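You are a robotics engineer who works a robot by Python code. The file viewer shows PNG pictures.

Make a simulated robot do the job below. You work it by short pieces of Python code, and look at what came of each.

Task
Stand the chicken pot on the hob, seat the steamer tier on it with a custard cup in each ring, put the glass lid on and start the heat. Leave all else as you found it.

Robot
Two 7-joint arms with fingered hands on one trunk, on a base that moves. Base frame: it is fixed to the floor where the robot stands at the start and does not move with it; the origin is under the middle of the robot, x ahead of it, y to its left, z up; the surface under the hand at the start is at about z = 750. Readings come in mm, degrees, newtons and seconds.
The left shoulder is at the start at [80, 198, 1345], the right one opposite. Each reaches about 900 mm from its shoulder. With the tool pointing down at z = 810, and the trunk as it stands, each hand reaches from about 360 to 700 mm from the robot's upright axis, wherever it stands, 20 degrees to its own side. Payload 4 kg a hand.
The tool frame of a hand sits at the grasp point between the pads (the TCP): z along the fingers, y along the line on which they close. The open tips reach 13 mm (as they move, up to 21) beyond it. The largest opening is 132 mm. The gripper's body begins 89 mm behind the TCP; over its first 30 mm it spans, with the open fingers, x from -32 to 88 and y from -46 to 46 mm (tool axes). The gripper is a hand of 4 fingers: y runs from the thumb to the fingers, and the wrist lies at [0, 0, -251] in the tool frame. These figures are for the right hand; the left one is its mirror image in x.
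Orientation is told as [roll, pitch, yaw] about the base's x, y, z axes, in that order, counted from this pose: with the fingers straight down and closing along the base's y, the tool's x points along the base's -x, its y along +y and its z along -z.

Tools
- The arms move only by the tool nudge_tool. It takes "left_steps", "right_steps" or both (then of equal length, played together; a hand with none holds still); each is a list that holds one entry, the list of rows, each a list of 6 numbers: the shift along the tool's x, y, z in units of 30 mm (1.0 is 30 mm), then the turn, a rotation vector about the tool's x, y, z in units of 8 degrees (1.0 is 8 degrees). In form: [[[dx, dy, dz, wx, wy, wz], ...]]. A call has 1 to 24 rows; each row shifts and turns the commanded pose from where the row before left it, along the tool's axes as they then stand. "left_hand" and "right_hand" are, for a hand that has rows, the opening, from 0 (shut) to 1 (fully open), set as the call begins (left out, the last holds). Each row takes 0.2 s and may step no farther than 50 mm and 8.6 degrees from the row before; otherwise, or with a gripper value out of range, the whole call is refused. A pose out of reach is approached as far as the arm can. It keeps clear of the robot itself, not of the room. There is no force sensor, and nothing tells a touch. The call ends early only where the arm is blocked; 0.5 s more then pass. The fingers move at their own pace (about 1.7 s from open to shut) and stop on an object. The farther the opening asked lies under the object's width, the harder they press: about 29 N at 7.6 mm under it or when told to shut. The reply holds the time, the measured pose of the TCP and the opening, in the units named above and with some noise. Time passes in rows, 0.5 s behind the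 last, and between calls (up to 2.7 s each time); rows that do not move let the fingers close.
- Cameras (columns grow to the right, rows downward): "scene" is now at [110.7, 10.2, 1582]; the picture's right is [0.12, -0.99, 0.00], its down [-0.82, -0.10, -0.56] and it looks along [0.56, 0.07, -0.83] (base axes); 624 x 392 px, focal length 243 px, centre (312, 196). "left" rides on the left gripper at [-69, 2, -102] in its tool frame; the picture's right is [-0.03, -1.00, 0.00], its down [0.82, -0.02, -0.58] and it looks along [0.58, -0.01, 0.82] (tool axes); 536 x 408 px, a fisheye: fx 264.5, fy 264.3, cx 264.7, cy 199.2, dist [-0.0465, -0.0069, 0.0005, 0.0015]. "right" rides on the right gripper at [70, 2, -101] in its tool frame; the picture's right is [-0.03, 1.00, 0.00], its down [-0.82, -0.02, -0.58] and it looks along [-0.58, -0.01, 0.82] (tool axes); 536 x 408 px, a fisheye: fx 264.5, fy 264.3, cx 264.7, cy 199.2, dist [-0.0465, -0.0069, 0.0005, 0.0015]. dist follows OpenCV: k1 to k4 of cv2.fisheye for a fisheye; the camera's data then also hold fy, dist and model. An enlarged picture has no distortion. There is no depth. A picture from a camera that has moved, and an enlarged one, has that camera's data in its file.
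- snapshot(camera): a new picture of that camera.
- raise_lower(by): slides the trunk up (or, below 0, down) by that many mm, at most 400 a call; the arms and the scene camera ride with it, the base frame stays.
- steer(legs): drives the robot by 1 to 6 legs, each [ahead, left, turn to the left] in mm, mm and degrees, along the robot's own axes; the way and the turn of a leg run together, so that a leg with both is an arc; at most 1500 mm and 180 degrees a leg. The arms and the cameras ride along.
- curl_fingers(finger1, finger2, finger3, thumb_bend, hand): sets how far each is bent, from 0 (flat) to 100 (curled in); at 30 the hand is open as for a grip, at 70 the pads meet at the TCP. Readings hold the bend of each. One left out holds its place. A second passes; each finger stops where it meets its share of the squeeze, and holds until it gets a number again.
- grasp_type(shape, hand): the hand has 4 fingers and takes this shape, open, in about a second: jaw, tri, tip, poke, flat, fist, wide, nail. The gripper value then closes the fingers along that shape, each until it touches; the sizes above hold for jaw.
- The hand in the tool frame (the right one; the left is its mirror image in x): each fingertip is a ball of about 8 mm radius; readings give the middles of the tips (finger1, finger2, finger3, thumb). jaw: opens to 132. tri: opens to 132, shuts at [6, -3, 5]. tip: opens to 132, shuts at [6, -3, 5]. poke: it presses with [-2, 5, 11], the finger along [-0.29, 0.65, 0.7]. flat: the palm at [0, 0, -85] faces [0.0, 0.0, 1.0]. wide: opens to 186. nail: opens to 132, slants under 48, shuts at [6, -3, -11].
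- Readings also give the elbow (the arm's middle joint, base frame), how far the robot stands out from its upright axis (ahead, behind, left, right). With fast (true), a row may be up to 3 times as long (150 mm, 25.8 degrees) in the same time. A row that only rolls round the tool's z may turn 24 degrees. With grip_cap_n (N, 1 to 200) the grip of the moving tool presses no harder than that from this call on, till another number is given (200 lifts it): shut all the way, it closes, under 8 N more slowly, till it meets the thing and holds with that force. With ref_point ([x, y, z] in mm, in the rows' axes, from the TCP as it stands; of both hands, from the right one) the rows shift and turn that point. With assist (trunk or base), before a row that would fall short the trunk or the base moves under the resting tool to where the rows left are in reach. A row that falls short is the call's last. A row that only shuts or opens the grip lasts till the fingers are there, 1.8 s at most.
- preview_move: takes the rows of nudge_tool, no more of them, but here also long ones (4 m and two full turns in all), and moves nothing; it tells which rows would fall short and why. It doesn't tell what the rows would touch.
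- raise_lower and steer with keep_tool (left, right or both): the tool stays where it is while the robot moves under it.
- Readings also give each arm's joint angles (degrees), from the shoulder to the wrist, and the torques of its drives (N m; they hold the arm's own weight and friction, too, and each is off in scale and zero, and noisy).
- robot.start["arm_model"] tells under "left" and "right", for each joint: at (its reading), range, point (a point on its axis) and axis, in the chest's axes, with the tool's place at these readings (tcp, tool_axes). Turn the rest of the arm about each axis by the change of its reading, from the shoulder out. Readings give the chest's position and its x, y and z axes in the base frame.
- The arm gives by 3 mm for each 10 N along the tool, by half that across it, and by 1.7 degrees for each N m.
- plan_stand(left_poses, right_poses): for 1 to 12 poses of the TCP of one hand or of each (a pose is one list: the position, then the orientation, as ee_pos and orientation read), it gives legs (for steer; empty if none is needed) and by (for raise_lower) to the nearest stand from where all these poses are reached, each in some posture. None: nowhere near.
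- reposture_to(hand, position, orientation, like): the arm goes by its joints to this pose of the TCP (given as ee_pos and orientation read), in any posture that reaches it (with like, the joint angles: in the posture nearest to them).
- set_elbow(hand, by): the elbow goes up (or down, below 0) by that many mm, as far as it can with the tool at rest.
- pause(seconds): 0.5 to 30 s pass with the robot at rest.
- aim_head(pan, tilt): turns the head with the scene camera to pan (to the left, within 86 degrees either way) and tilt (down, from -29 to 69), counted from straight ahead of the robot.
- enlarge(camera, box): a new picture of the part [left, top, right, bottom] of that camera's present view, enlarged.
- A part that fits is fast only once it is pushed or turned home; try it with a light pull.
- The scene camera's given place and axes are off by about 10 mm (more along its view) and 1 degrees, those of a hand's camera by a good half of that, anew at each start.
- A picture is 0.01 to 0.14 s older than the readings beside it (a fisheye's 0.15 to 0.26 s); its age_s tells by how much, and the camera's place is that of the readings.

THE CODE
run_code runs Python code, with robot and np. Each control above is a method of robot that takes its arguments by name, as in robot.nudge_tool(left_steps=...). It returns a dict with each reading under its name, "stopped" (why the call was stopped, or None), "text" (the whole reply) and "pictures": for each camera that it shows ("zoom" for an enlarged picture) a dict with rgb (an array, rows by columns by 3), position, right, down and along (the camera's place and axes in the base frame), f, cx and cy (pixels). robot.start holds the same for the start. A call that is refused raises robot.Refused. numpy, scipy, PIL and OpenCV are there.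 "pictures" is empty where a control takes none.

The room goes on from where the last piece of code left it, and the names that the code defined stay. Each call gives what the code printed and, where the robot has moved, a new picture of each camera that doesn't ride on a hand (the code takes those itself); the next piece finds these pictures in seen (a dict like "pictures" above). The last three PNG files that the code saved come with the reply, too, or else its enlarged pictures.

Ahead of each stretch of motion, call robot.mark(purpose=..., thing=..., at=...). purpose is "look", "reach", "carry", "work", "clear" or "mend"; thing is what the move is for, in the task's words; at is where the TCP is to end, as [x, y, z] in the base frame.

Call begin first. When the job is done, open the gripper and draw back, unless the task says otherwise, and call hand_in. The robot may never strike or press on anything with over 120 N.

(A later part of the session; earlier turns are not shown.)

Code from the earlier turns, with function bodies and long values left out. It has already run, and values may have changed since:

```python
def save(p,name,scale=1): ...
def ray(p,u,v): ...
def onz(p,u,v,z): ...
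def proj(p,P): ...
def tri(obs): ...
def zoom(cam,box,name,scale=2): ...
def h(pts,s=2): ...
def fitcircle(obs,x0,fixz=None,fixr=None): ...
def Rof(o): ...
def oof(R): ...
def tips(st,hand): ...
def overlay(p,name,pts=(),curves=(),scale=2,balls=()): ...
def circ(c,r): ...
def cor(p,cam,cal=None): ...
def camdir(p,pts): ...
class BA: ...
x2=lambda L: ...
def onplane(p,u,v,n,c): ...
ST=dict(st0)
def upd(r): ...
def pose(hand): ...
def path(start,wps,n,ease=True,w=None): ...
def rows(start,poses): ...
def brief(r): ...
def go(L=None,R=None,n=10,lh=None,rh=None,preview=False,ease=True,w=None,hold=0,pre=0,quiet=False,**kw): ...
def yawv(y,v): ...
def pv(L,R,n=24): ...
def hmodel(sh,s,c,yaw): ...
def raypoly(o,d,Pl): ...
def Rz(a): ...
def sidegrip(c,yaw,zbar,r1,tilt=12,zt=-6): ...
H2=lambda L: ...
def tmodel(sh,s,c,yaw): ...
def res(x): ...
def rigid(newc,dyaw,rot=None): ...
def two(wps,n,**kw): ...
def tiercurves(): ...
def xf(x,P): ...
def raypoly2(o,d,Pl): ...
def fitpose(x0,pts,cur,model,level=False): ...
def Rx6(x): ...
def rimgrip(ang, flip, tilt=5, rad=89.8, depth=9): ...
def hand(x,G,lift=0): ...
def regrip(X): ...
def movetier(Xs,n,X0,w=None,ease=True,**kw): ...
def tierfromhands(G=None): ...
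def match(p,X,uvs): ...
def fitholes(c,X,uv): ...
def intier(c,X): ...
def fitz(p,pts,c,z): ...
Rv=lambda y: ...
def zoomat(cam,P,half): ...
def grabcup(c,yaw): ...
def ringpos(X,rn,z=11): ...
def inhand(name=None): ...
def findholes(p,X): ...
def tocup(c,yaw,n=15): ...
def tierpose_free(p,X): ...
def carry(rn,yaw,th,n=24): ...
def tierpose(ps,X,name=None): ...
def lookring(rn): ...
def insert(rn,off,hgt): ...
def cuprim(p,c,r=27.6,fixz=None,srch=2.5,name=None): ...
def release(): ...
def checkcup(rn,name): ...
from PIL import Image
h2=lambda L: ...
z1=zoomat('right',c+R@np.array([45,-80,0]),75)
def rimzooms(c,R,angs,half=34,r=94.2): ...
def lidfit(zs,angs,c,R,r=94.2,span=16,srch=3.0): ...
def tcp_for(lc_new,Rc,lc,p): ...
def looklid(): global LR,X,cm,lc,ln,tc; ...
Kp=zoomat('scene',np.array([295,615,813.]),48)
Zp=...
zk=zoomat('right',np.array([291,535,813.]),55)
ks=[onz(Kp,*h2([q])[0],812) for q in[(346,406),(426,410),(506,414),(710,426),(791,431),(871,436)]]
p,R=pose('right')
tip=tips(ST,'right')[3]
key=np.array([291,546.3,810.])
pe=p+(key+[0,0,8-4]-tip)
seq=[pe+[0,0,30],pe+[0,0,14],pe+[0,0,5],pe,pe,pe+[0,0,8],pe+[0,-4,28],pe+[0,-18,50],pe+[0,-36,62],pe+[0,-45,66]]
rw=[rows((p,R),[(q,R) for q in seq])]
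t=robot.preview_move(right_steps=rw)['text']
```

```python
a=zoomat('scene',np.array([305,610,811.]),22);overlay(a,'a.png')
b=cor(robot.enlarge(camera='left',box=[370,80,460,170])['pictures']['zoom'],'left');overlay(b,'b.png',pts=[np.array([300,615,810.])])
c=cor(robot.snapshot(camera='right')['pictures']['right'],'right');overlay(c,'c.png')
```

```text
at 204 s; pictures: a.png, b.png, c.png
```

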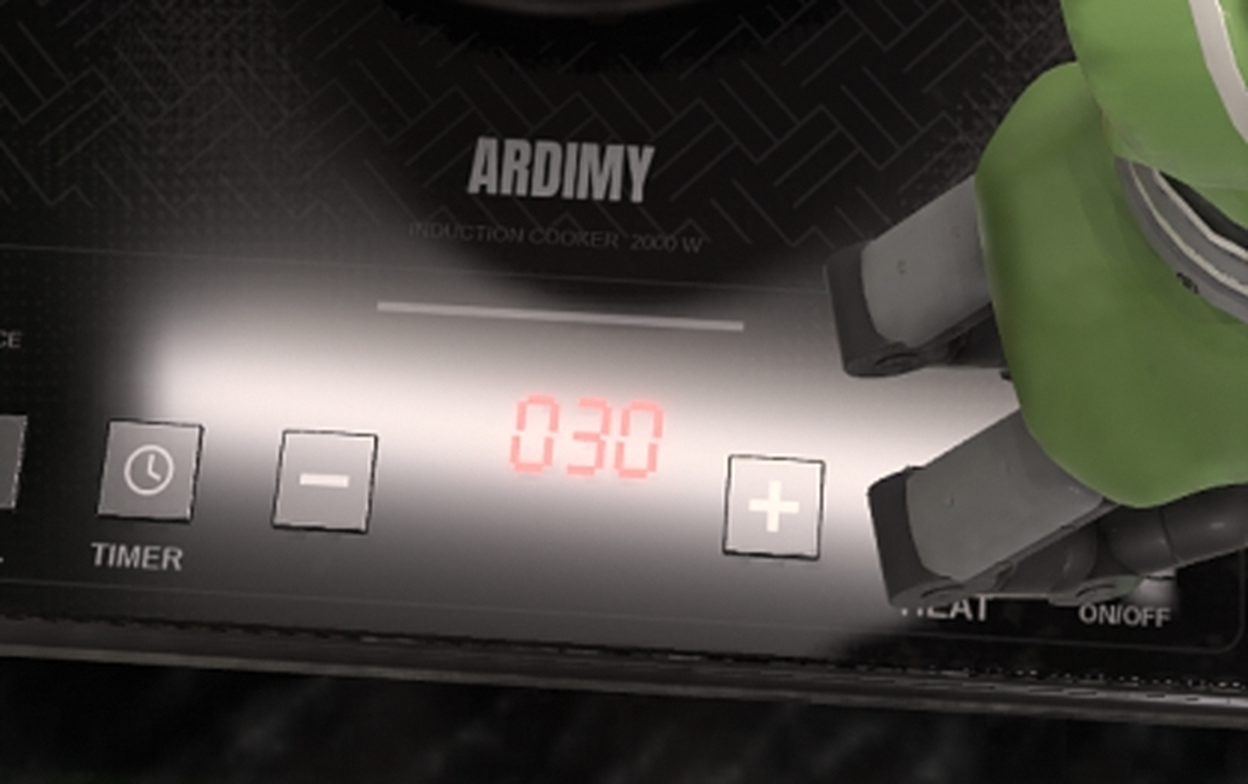

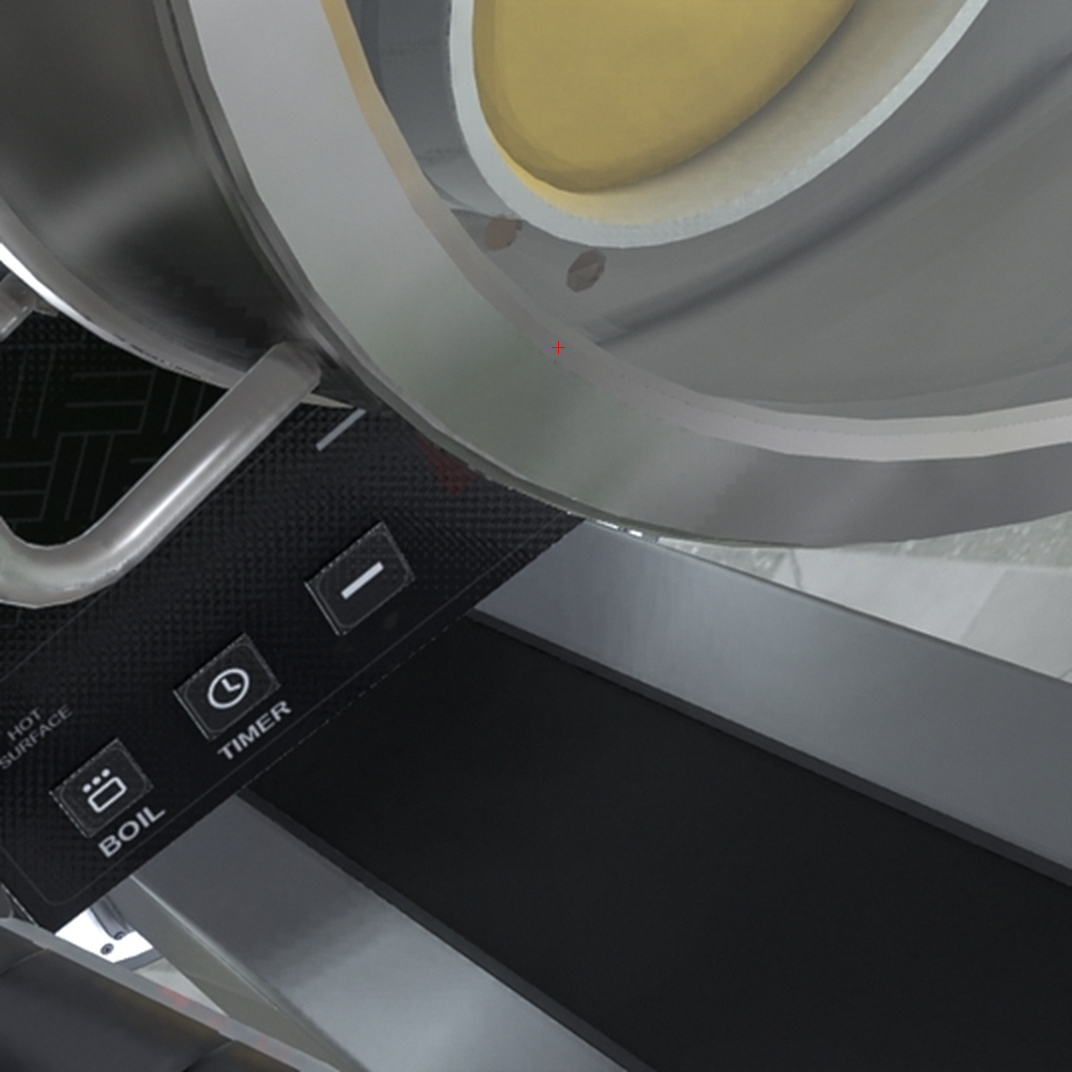

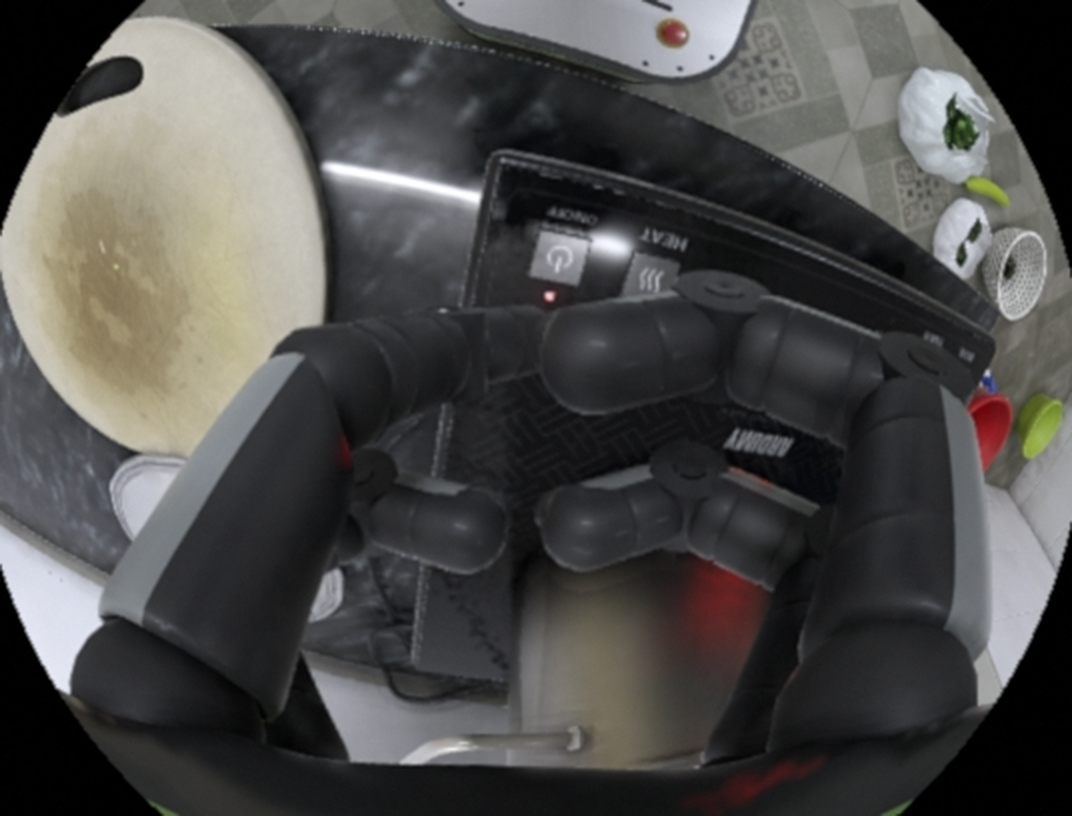

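```python
print(ST['right_fingertips'],ST['right_bend'])
p,R=pose('right')
robot.mark(purpose='look',thing='HEAT key of the hob',at=[304,466,903])
go(R=[(np.array([304,466,903.]),R)],n=3,quiet=True);print(ST['t'],ST['right_fingertips'])
a=zoomat('scene',np.array([305,590,811.]),26);overlay(a,'a.png')
zk2=zoomat('right',np.array([300,545,810.]),60);overlay(zk2,'b.png')
```

```text
[[17.7, 11.0, -32.3], [-17.7, 11.3, -32.7], [-18.3, -11.2, -33.3], [1.1, 0.6, 5.1]] [81.0, 81.0, 81.0, 31.0]
205.1 [[17.7, 11.0, -32.3], [-17.7, 11.3, -32.7], [-18.3, -11.2, -33.3], [1.1, 0.6, 5.1]]
at 205 s; pictures: scene, a.png, b.png
```

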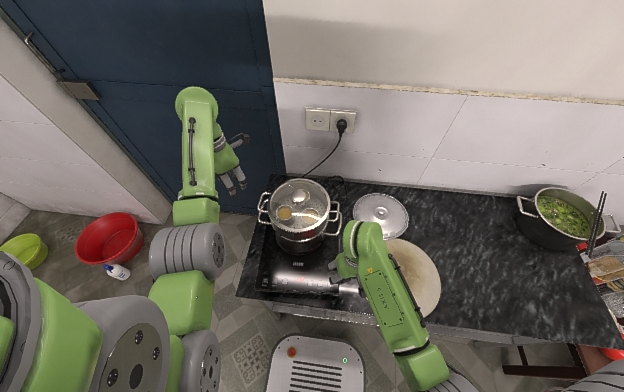

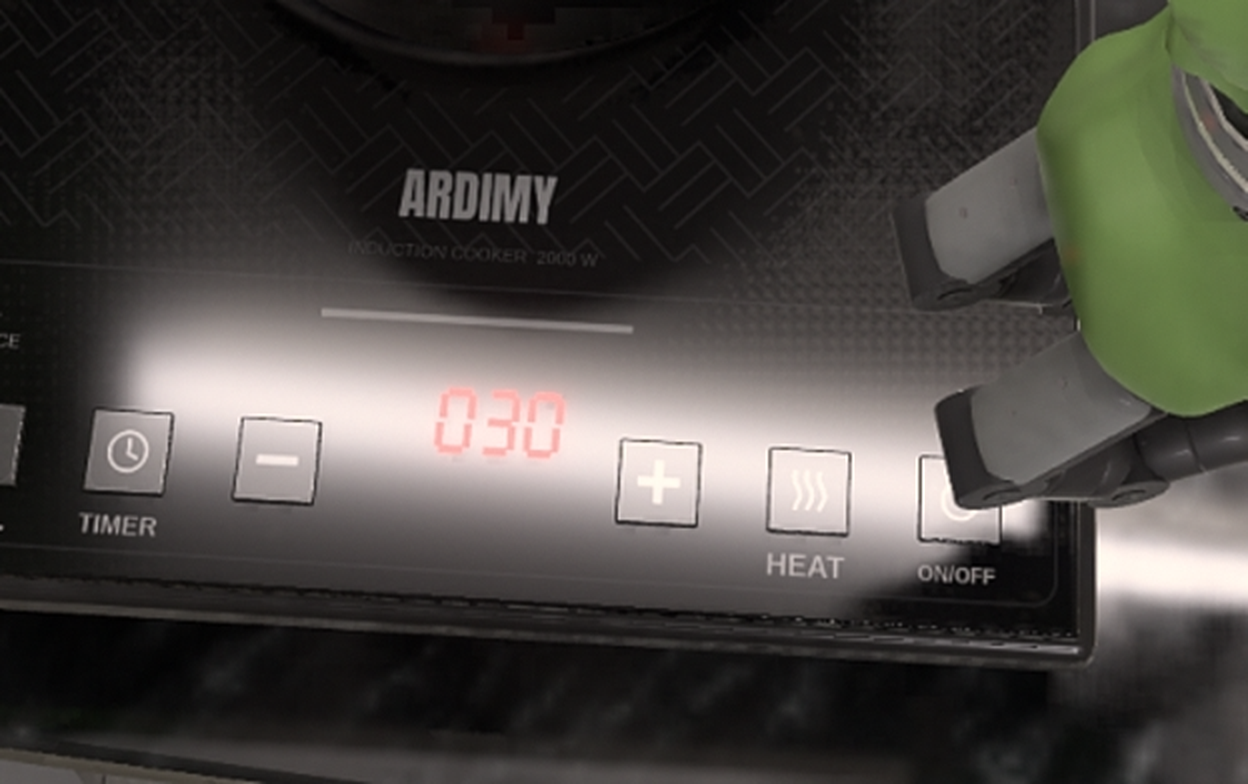

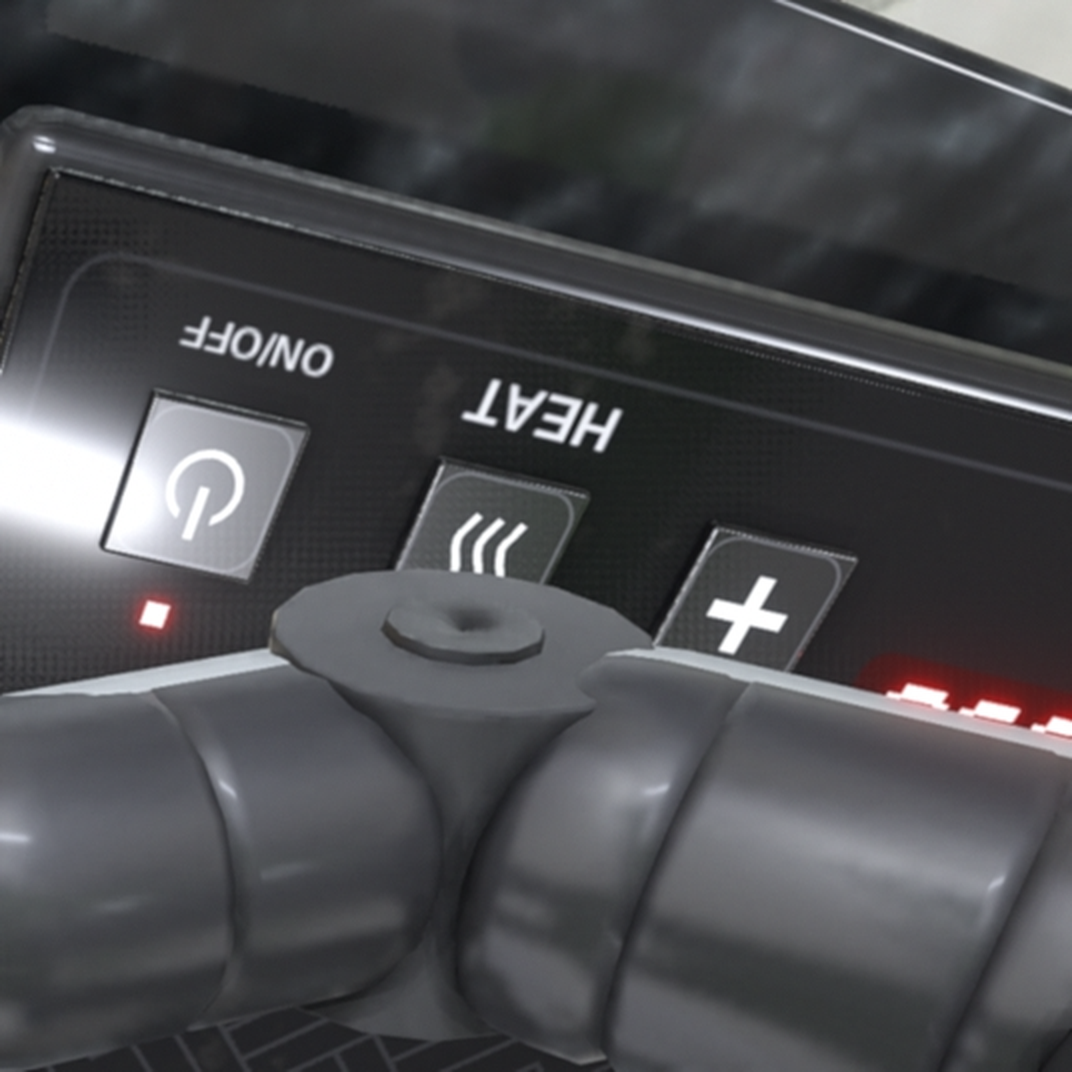

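```python
for qa,qb in[((231,510),(203,489)),((607,460),(443,458)),((861,513),(590,493)),((210,710),(154,613)),((115,350),(155,392)),((340,661),(248,581))]:
    print(tri([(zk,*h2([qa])[0]),(zk2,*h2([qb])[0])]))
for z in(806,809,812):
    a=onz(zk2,*h2([(155,392)])[0],z);b=onz(zk2,*h2([(443,458)])[0],z);c_=onz(zk2,*h2([(713,524)])[0],z)
    print(z,np.linalg.norm(a-b),np.linalg.norm(c_-b))
print(zk['position'],zk2['position'],ST['right_ee_pos'])
```

```text
(array([293.2, 512.7, 809.6]), [0.26665668414295396, 0.2666566841429538])
(array([282.8, 536.6, 809.4]), [0.26323089327661164, 0.26323089327667015])
(array([281.8, 554.5, 808.8]), [0.35328367952048656, 0.3532836795204576])
(array([308.4, 513.6, 808.7]), [0.12443028819256735, 0.12443028819252071])
(array([285. , 503.5, 809.1]), [0.3842105099082321, 0.38421050990811])
(array([301.6, 521.9, 809.9]), [0.09364409081771652, 0.09364409081758679])
806 33.829871129855064 33.403601497603496
809 33.306198593297154 32.88652744020388
812 32.78252605673919 32.369453382804146
[234.7 527.  962.7] [247.2 448.6 999.8] [304.0, 465.0, 905.1]
at 205 s; pictures: none, as the robot has not moved
```

```python
p,R=pose('right');R=Rv(18)
key=np.array([291.2,546.0,809.4]);tt=np.array([1.1,0.6,5.1])
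pe=key+[0,0,8-7]-R@tt;print(pe)
robot.mark(purpose='work',thing='HEAT key of the hob',at=pe.tolist())
seq=[p+[-2,16,-6],pe+[6,-32,68],pe+[1,-7,45],pe+[0,0,24],pe+[0,0,11],pe+[0,0,4],pe]
rw=[rows(pose('right'),[(q,R) for q in seq])]
t=robot.preview_move(right_steps=rw)['text'];print(t[:200])
if 'every row' in t:
    r=upd(robot.nudge_tool(right_steps=rw));B=dict(ST)
    zb=robot.enlarge(camera='scene',box=[255,250,345,310])['pictures']['zoom']
    p,R=pose('right')
    robot.mark(purpose='clear',thing='HEAT key of the hob',at=(p+[0,-42,66]).tolist())
    seq=[p+[0,0,10],p+[0,-4,30],p+[0,-20,52],p+[0,-36,63],p+[0,-42,66]]
    r=upd(robot.nudge_tool(right_steps=[rows((p,R),[(q,R) for q in seq])]))
    for S in(B,ST): print(S['t'],S['stopped'],S['right_ee_pos'],S['right_orientation'],S['right_fingertips'][3],tips(S,'right')[3],S['right_joint torques'])
    save(zb,'b.png',2)
    a=zoomat('scene',np.array([305,610,811.]),34);overlay(a,'a.png')
```

```text
[292.4 545.8 815.5]
every row is in reach
right fingertips at the last pose, as now bent (base frame): [[271.0, 552.0, 848.0], [305.0, 563.0, 848.0], [312.0, 542.0, 848.0], [291.0, 547.0, 810.0]]
206.9 None [293.6, 545.3, 826.7] [0.2, -0.5, 17.8] [0.1, 2.9, 4.1] [292.6 548.1 822.6] [-2.0, 2.71, 3.53, 0.6, 1.66, -0.62, -0.02]
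208.2 None [292.0, 504.8, 880.5] [0.2, -0.2, 18.1] [0.4, -0.4, 5.3] [291.8 504.3 875.2] [-0.25, 5.54, 10.5, 5.61, -0.01, 0.1, -0.06]
at 208 s; pictures: scene, b.png, a.png
```

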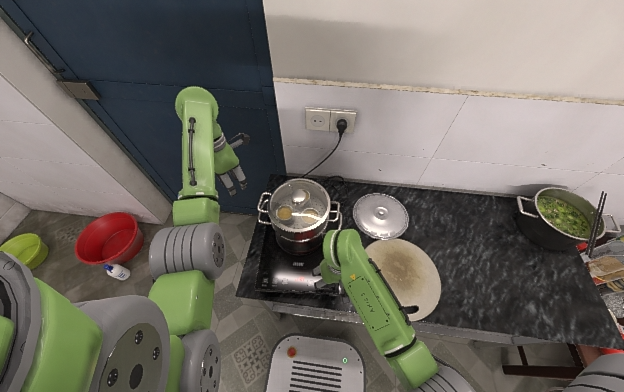

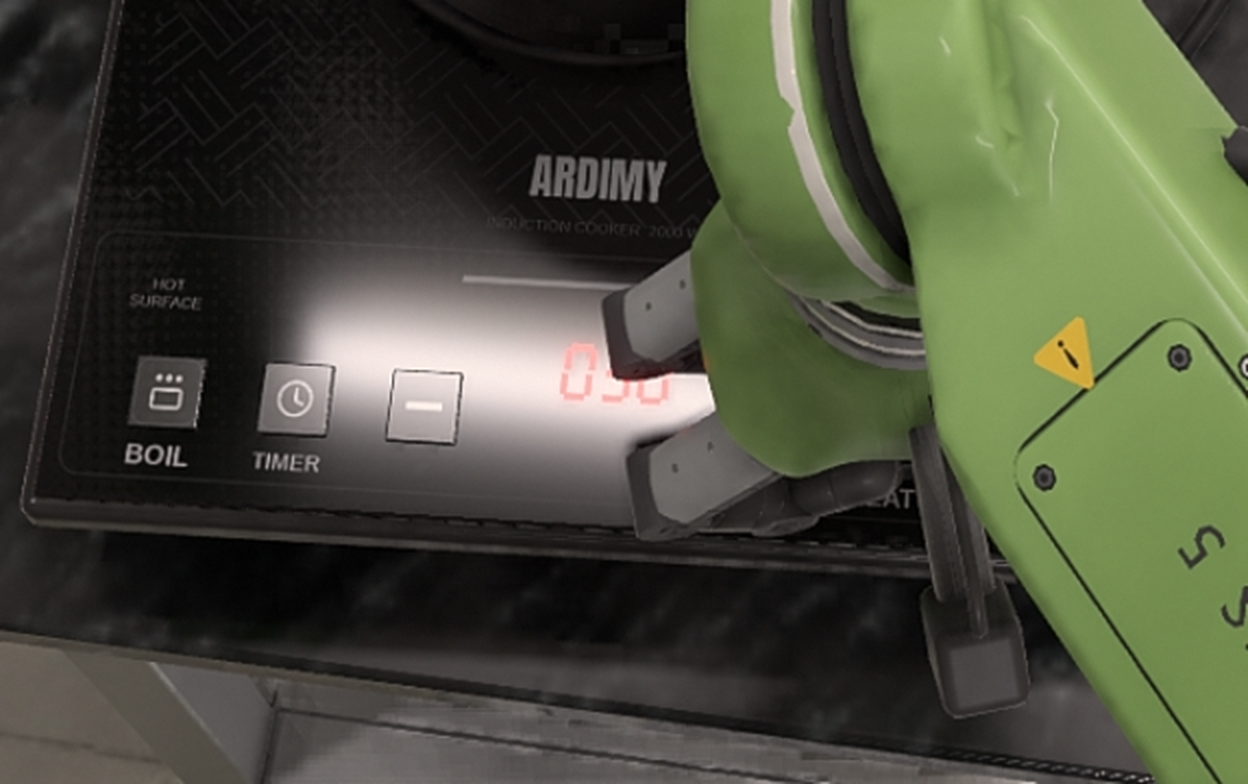

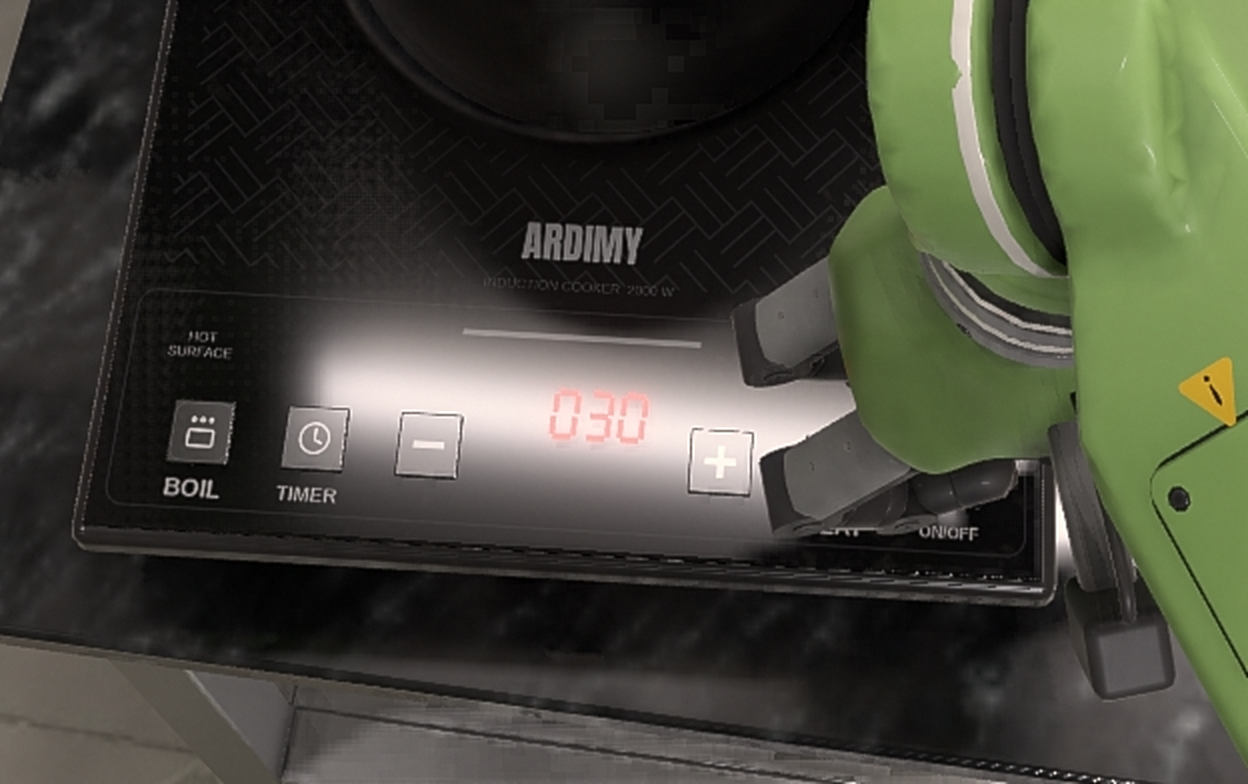

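```python
a=zoomat('scene',np.array([303,552,811.]),12);overlay(a,'a.png',pts=[np.array([306.3,548.6,811.])+[0,0,0]],balls=[])
b=zoomat('scene',np.array([400,620,811.]),62);overlay(b,'b.png')
c=cor(robot.snapshot(camera='right')['pictures']['right'],'right');overlay(c,'c.png',balls=[(q,8) for q in tips(ST,'right')])
```

```text
at 208 s; pictures: a.png, b.png, c.png
```

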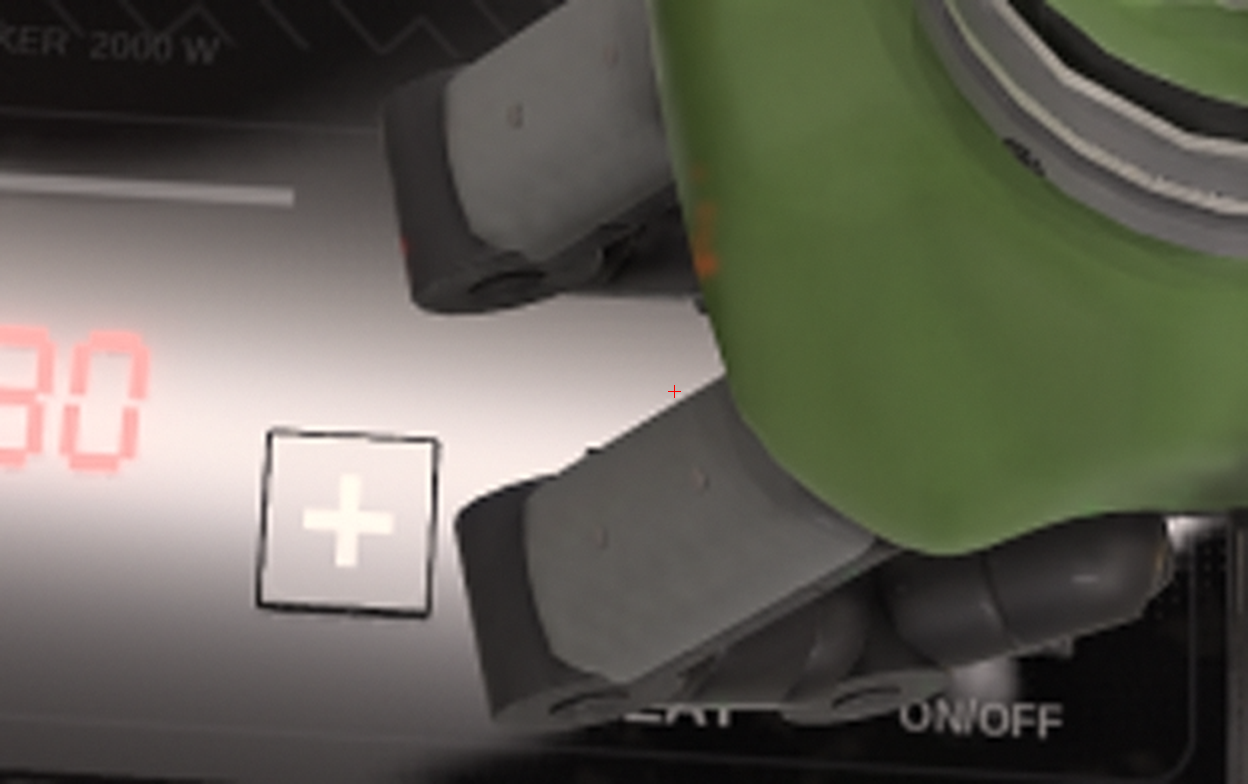

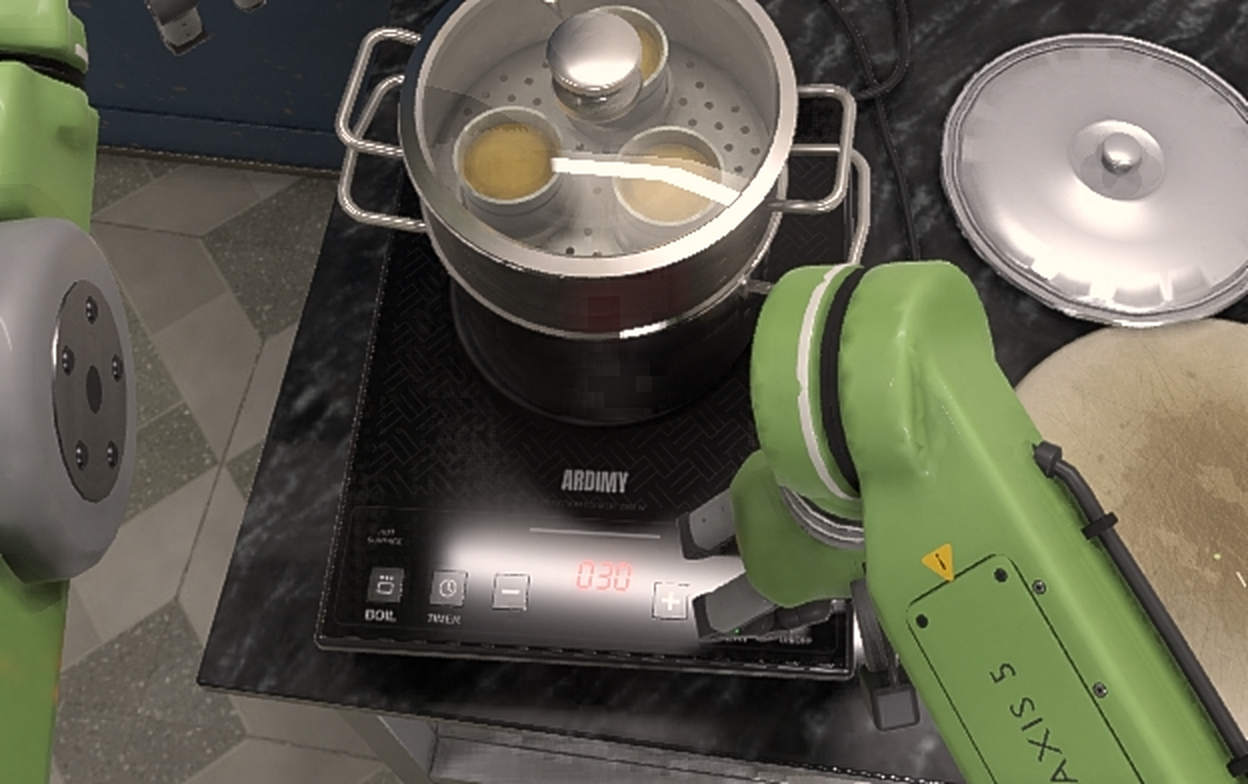

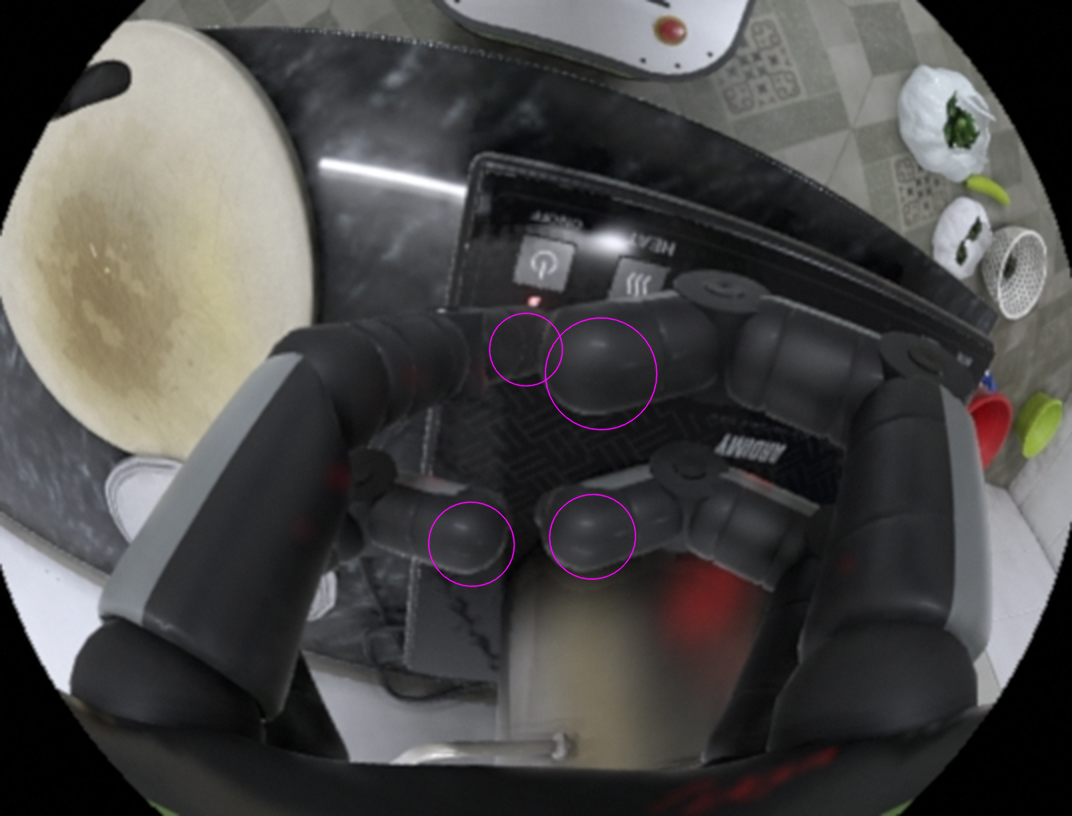

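```python
def panel():
    return robot.enlarge(camera='scene',box=[256,258,346,300])['pictures']['zoom']
ims=[panel()['rgb']];L0=robot.snapshot(camera='left')['pictures']['left']['rgb']
for s_ in(0.7,8):
    upd(robot.pause(seconds=s_));ims.append(panel()['rgb'])
print(ST['t'],[i.shape for i in ims])
M=np.concatenate([i[60:340] for i in ims],0);Image.fromarray(M).resize((M.shape[1]*3//2,M.shape[0]*3//2),Image.LANCZOS).save('a.png')
L1=robot.snapshot(camera='left')['pictures']['left']['rgb']
Image.fromarray(np.concatenate([L0[:220,200:],L1[:220,200:]],0)).resize((1008,1320),Image.LANCZOS).save('b.png')
```

```text
216.9 [(392, 624, 3), (392, 624, 3), (392, 624, 3)]
at 217 s; pictures: scene, a.png, b.png
```

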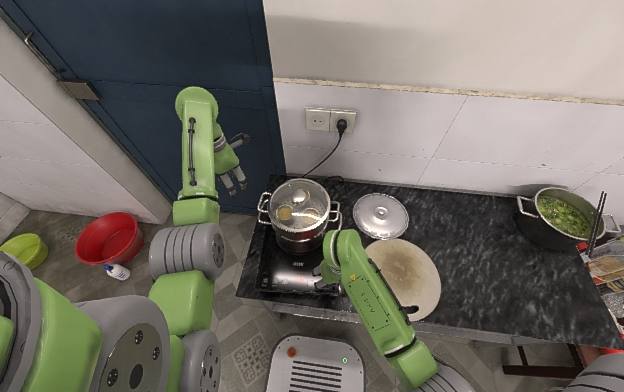

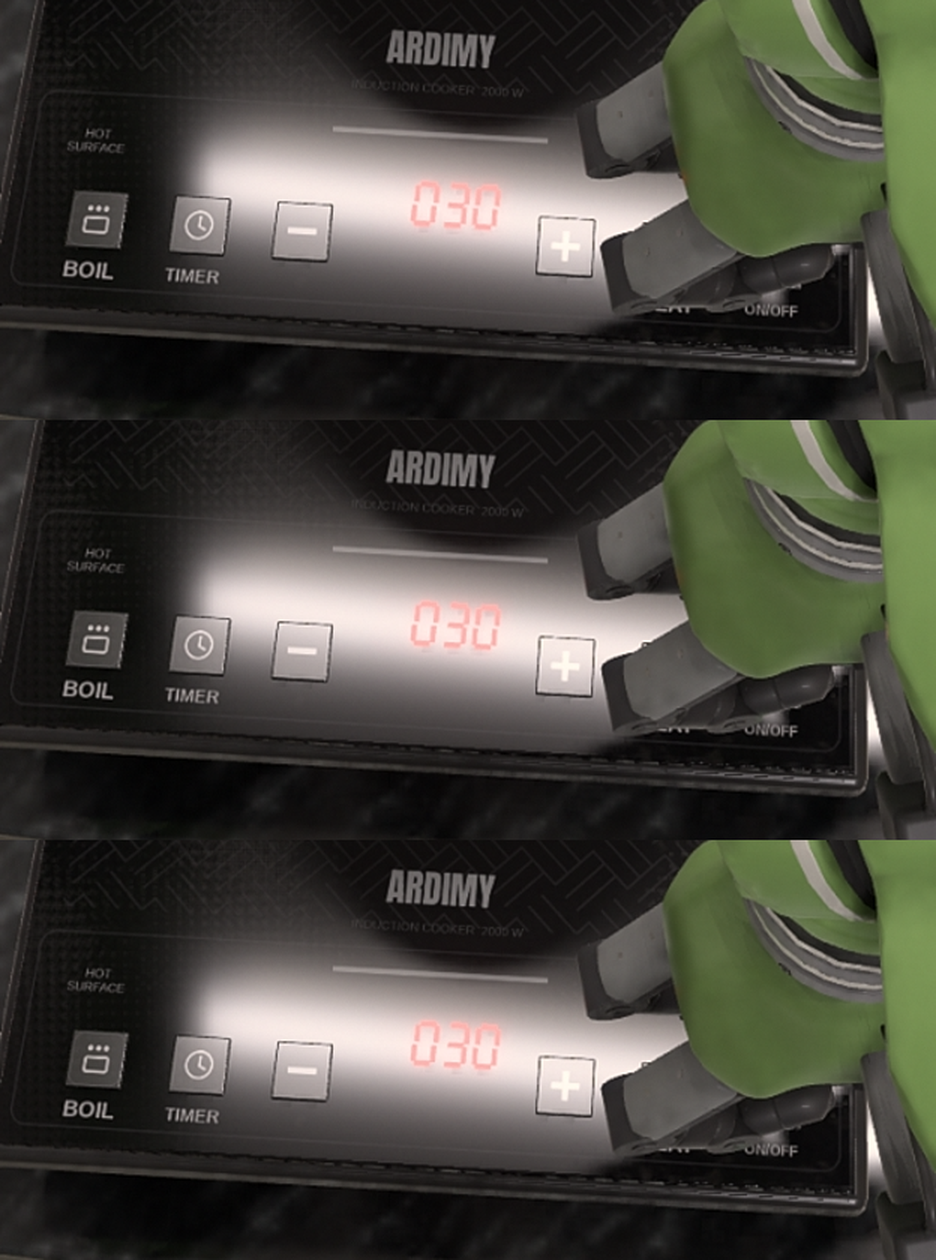

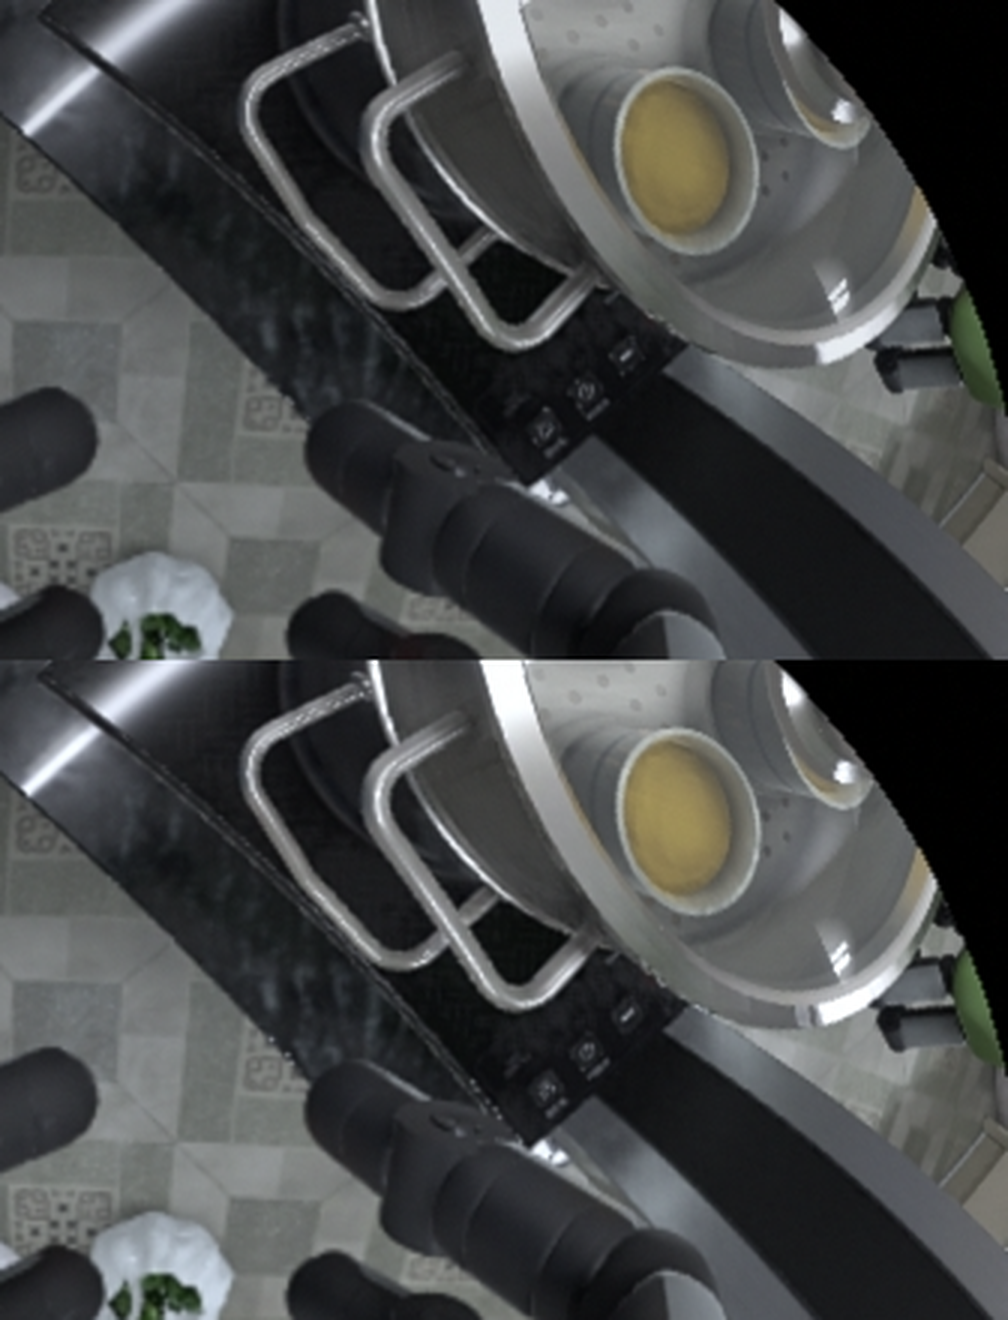

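```python
def press(key,end,over=7.0):
    p,R=pose('right');R=Rv(18)
    pe=np.r_[key[:2],814.5+8-over]-R@np.array([0.5,0.3,5.1])
    d=np.r_[(p-pe)[:2],0]
    seq=[pe+0.6*d+[0,0,(p[2]-pe[2])*0.8],pe+0.15*d+[0,0,32],pe+[0,0,16],pe+[0,0,6],pe,pe,pe,pe+[0,0,10]]
    e=np.array(end,float);dd=np.r_[(e-pe)[:2],0]
    seq+=[pe+0.1*dd+[0,0,30],pe+0.65*dd+[0,0,0.85*(e[2]-pe[2])],e]
    rw=[rows(pose('right'),[(q,R) for q in seq])]
    t=robot.preview_move(right_steps=rw)['text']
    if 'every row' not in t: print(t);return
    r=upd(robot.nudge_tool(right_steps=rw));print(ST['t'],ST['stopped'],ST['right_ee_pos'],pe)
robot.mark(purpose='work',thing='ON/OFF key of the hob',at=[293,513.5,821])
press(np.array([292.8,513.6]),[296,505,880])
a=zoomat('scene',np.array([305,610,811.]),34);overlay(a,'a.png')
c=cor(robot.snapshot(camera='right')['pictures']['right'],'right');overlay(c,'b.png')
```

```text
219.5 None [298.9, 506.0, 880.6] [293.4 513.5 820.6]
at 219 s; pictures: scene, a.png, b.png
```

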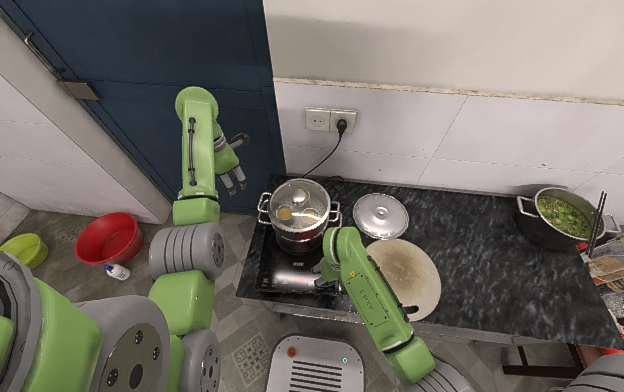

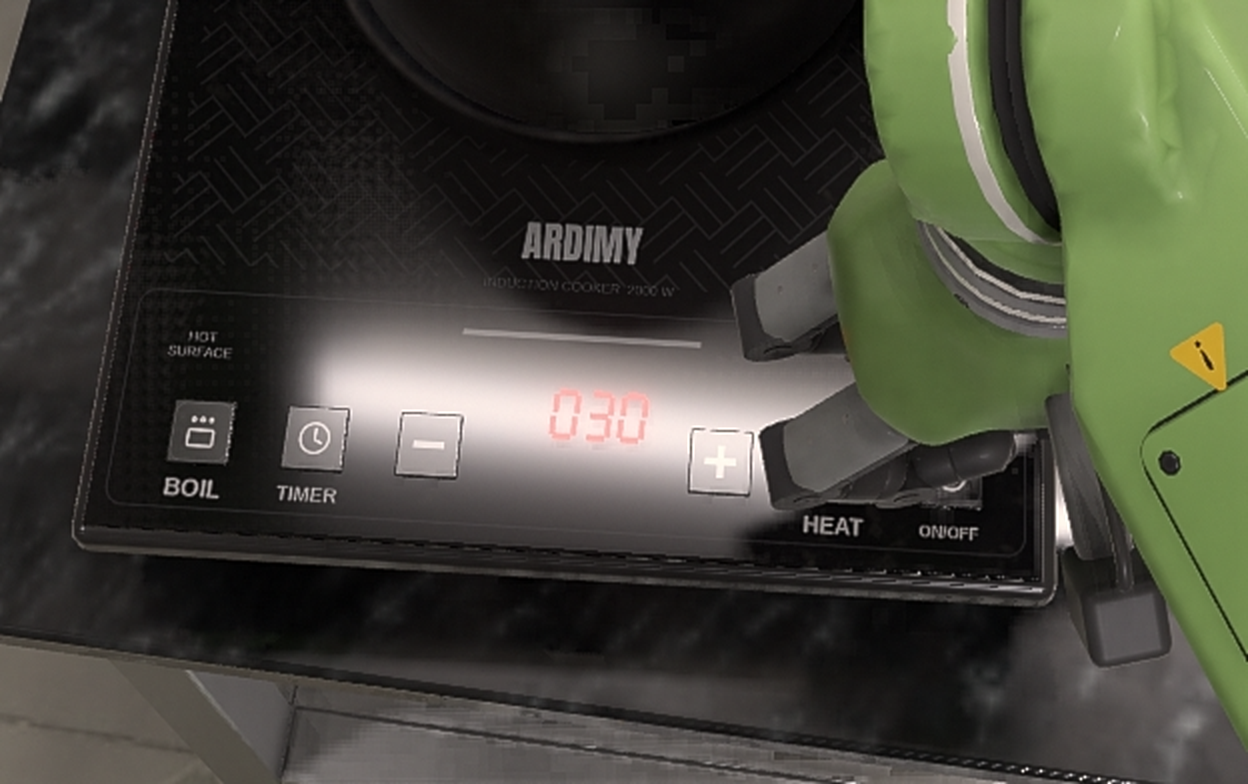

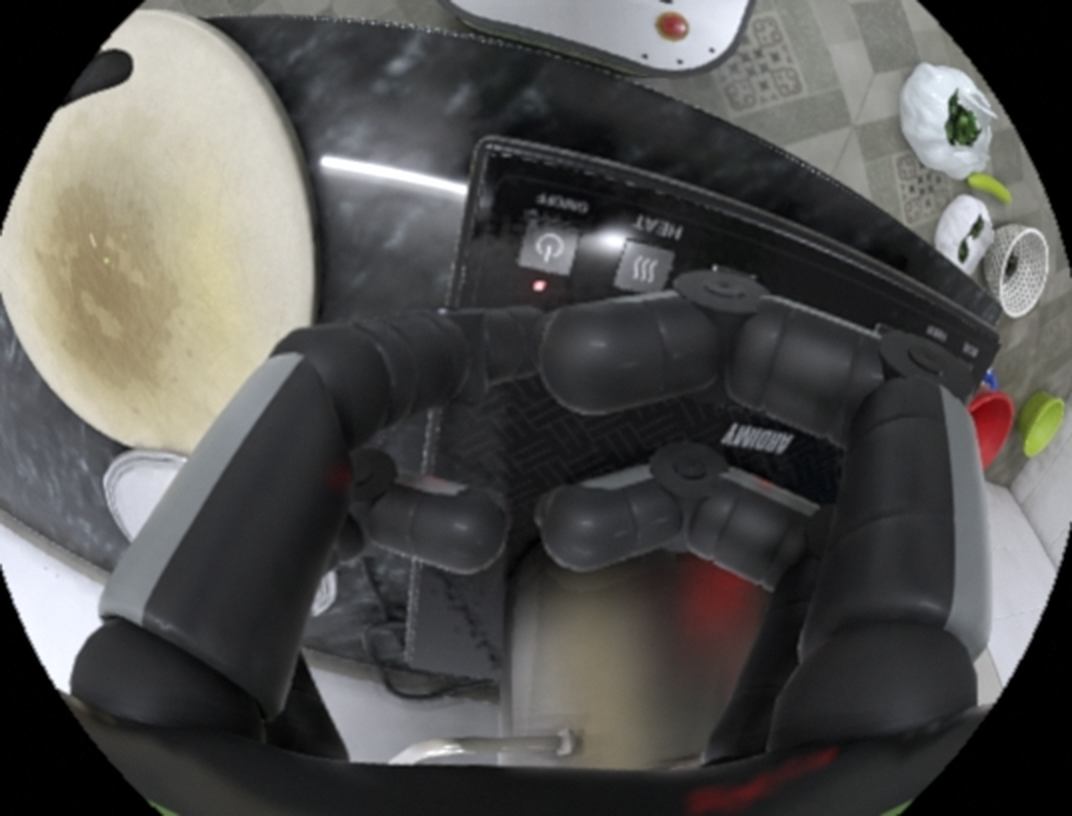

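```python
robot.mark(purpose='work',thing='HEAT key of the hob',at=[291,546,821])
press(np.array([290.3,545.6]),[300,478,893])
a=zoomat('scene',np.array([305,610,811.]),34);overlay(a,'a.png')
c=cor(robot.snapshot(camera='right')['pictures']['right'],'right');overlay(c,'b.png')
```

```text
222.2 None [297.7, 475.6, 895.4] [290.9 545.5 820.6]
at 222 s; pictures: scene, a.png, b.png
```

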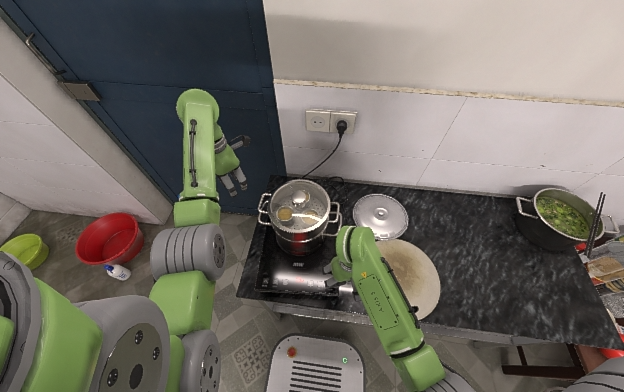

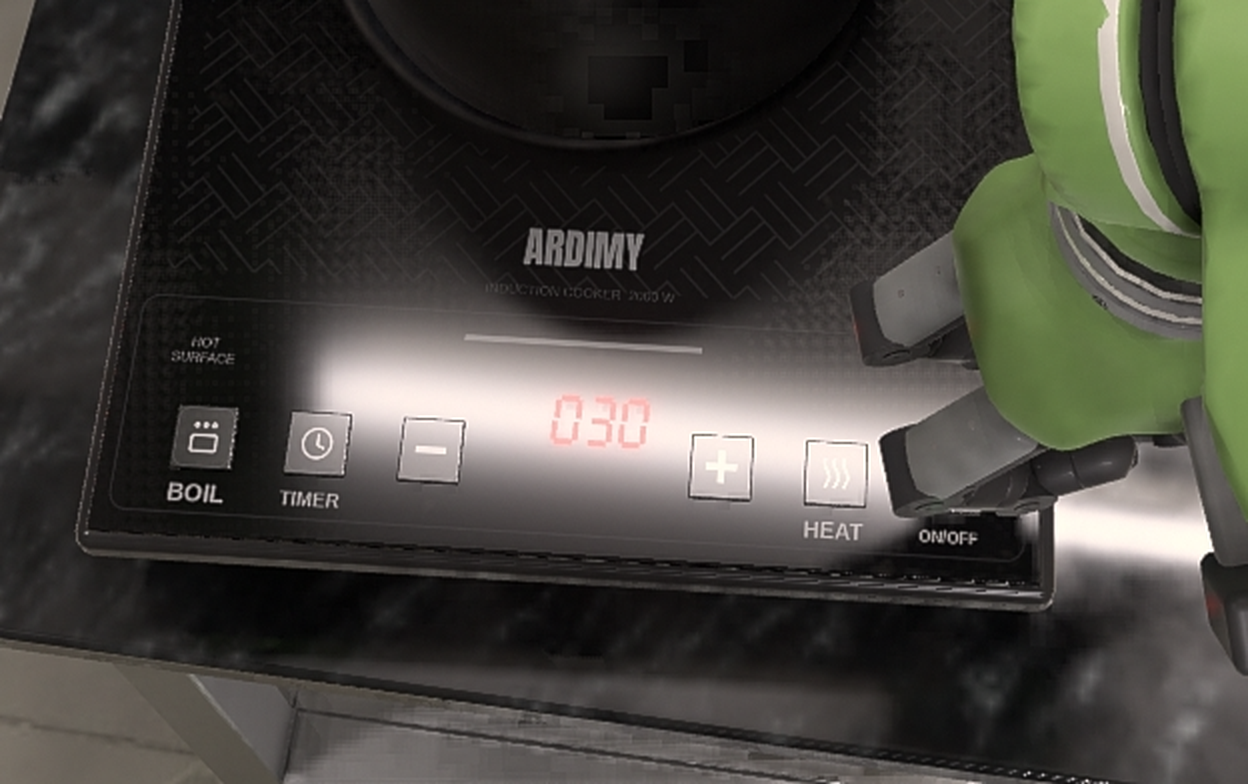

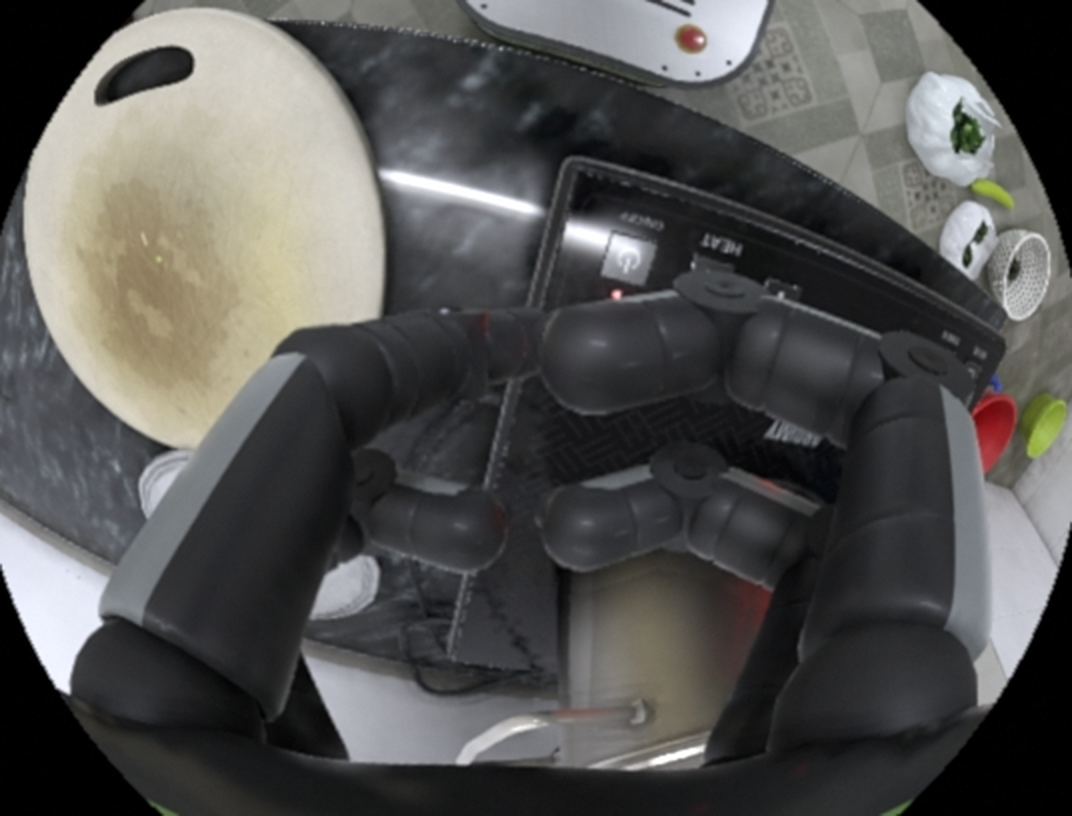

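```python
upd(robot.pause(seconds=10))
a=zoomat('scene',np.array([400,620,811.]),62);overlay(a,'a.png')
p,R=pose('right');t4=tips(ST,'right')[3]
b=zoomat('right',t4,50);overlay(b,'b.png',balls=[(t4,8)])
c=zoomat('scene',t4,16);overlay(c,'c.png',balls=[(t4,8)])
```

```text
at 232 s; pictures: scene, a.png, b.png, c.png
```

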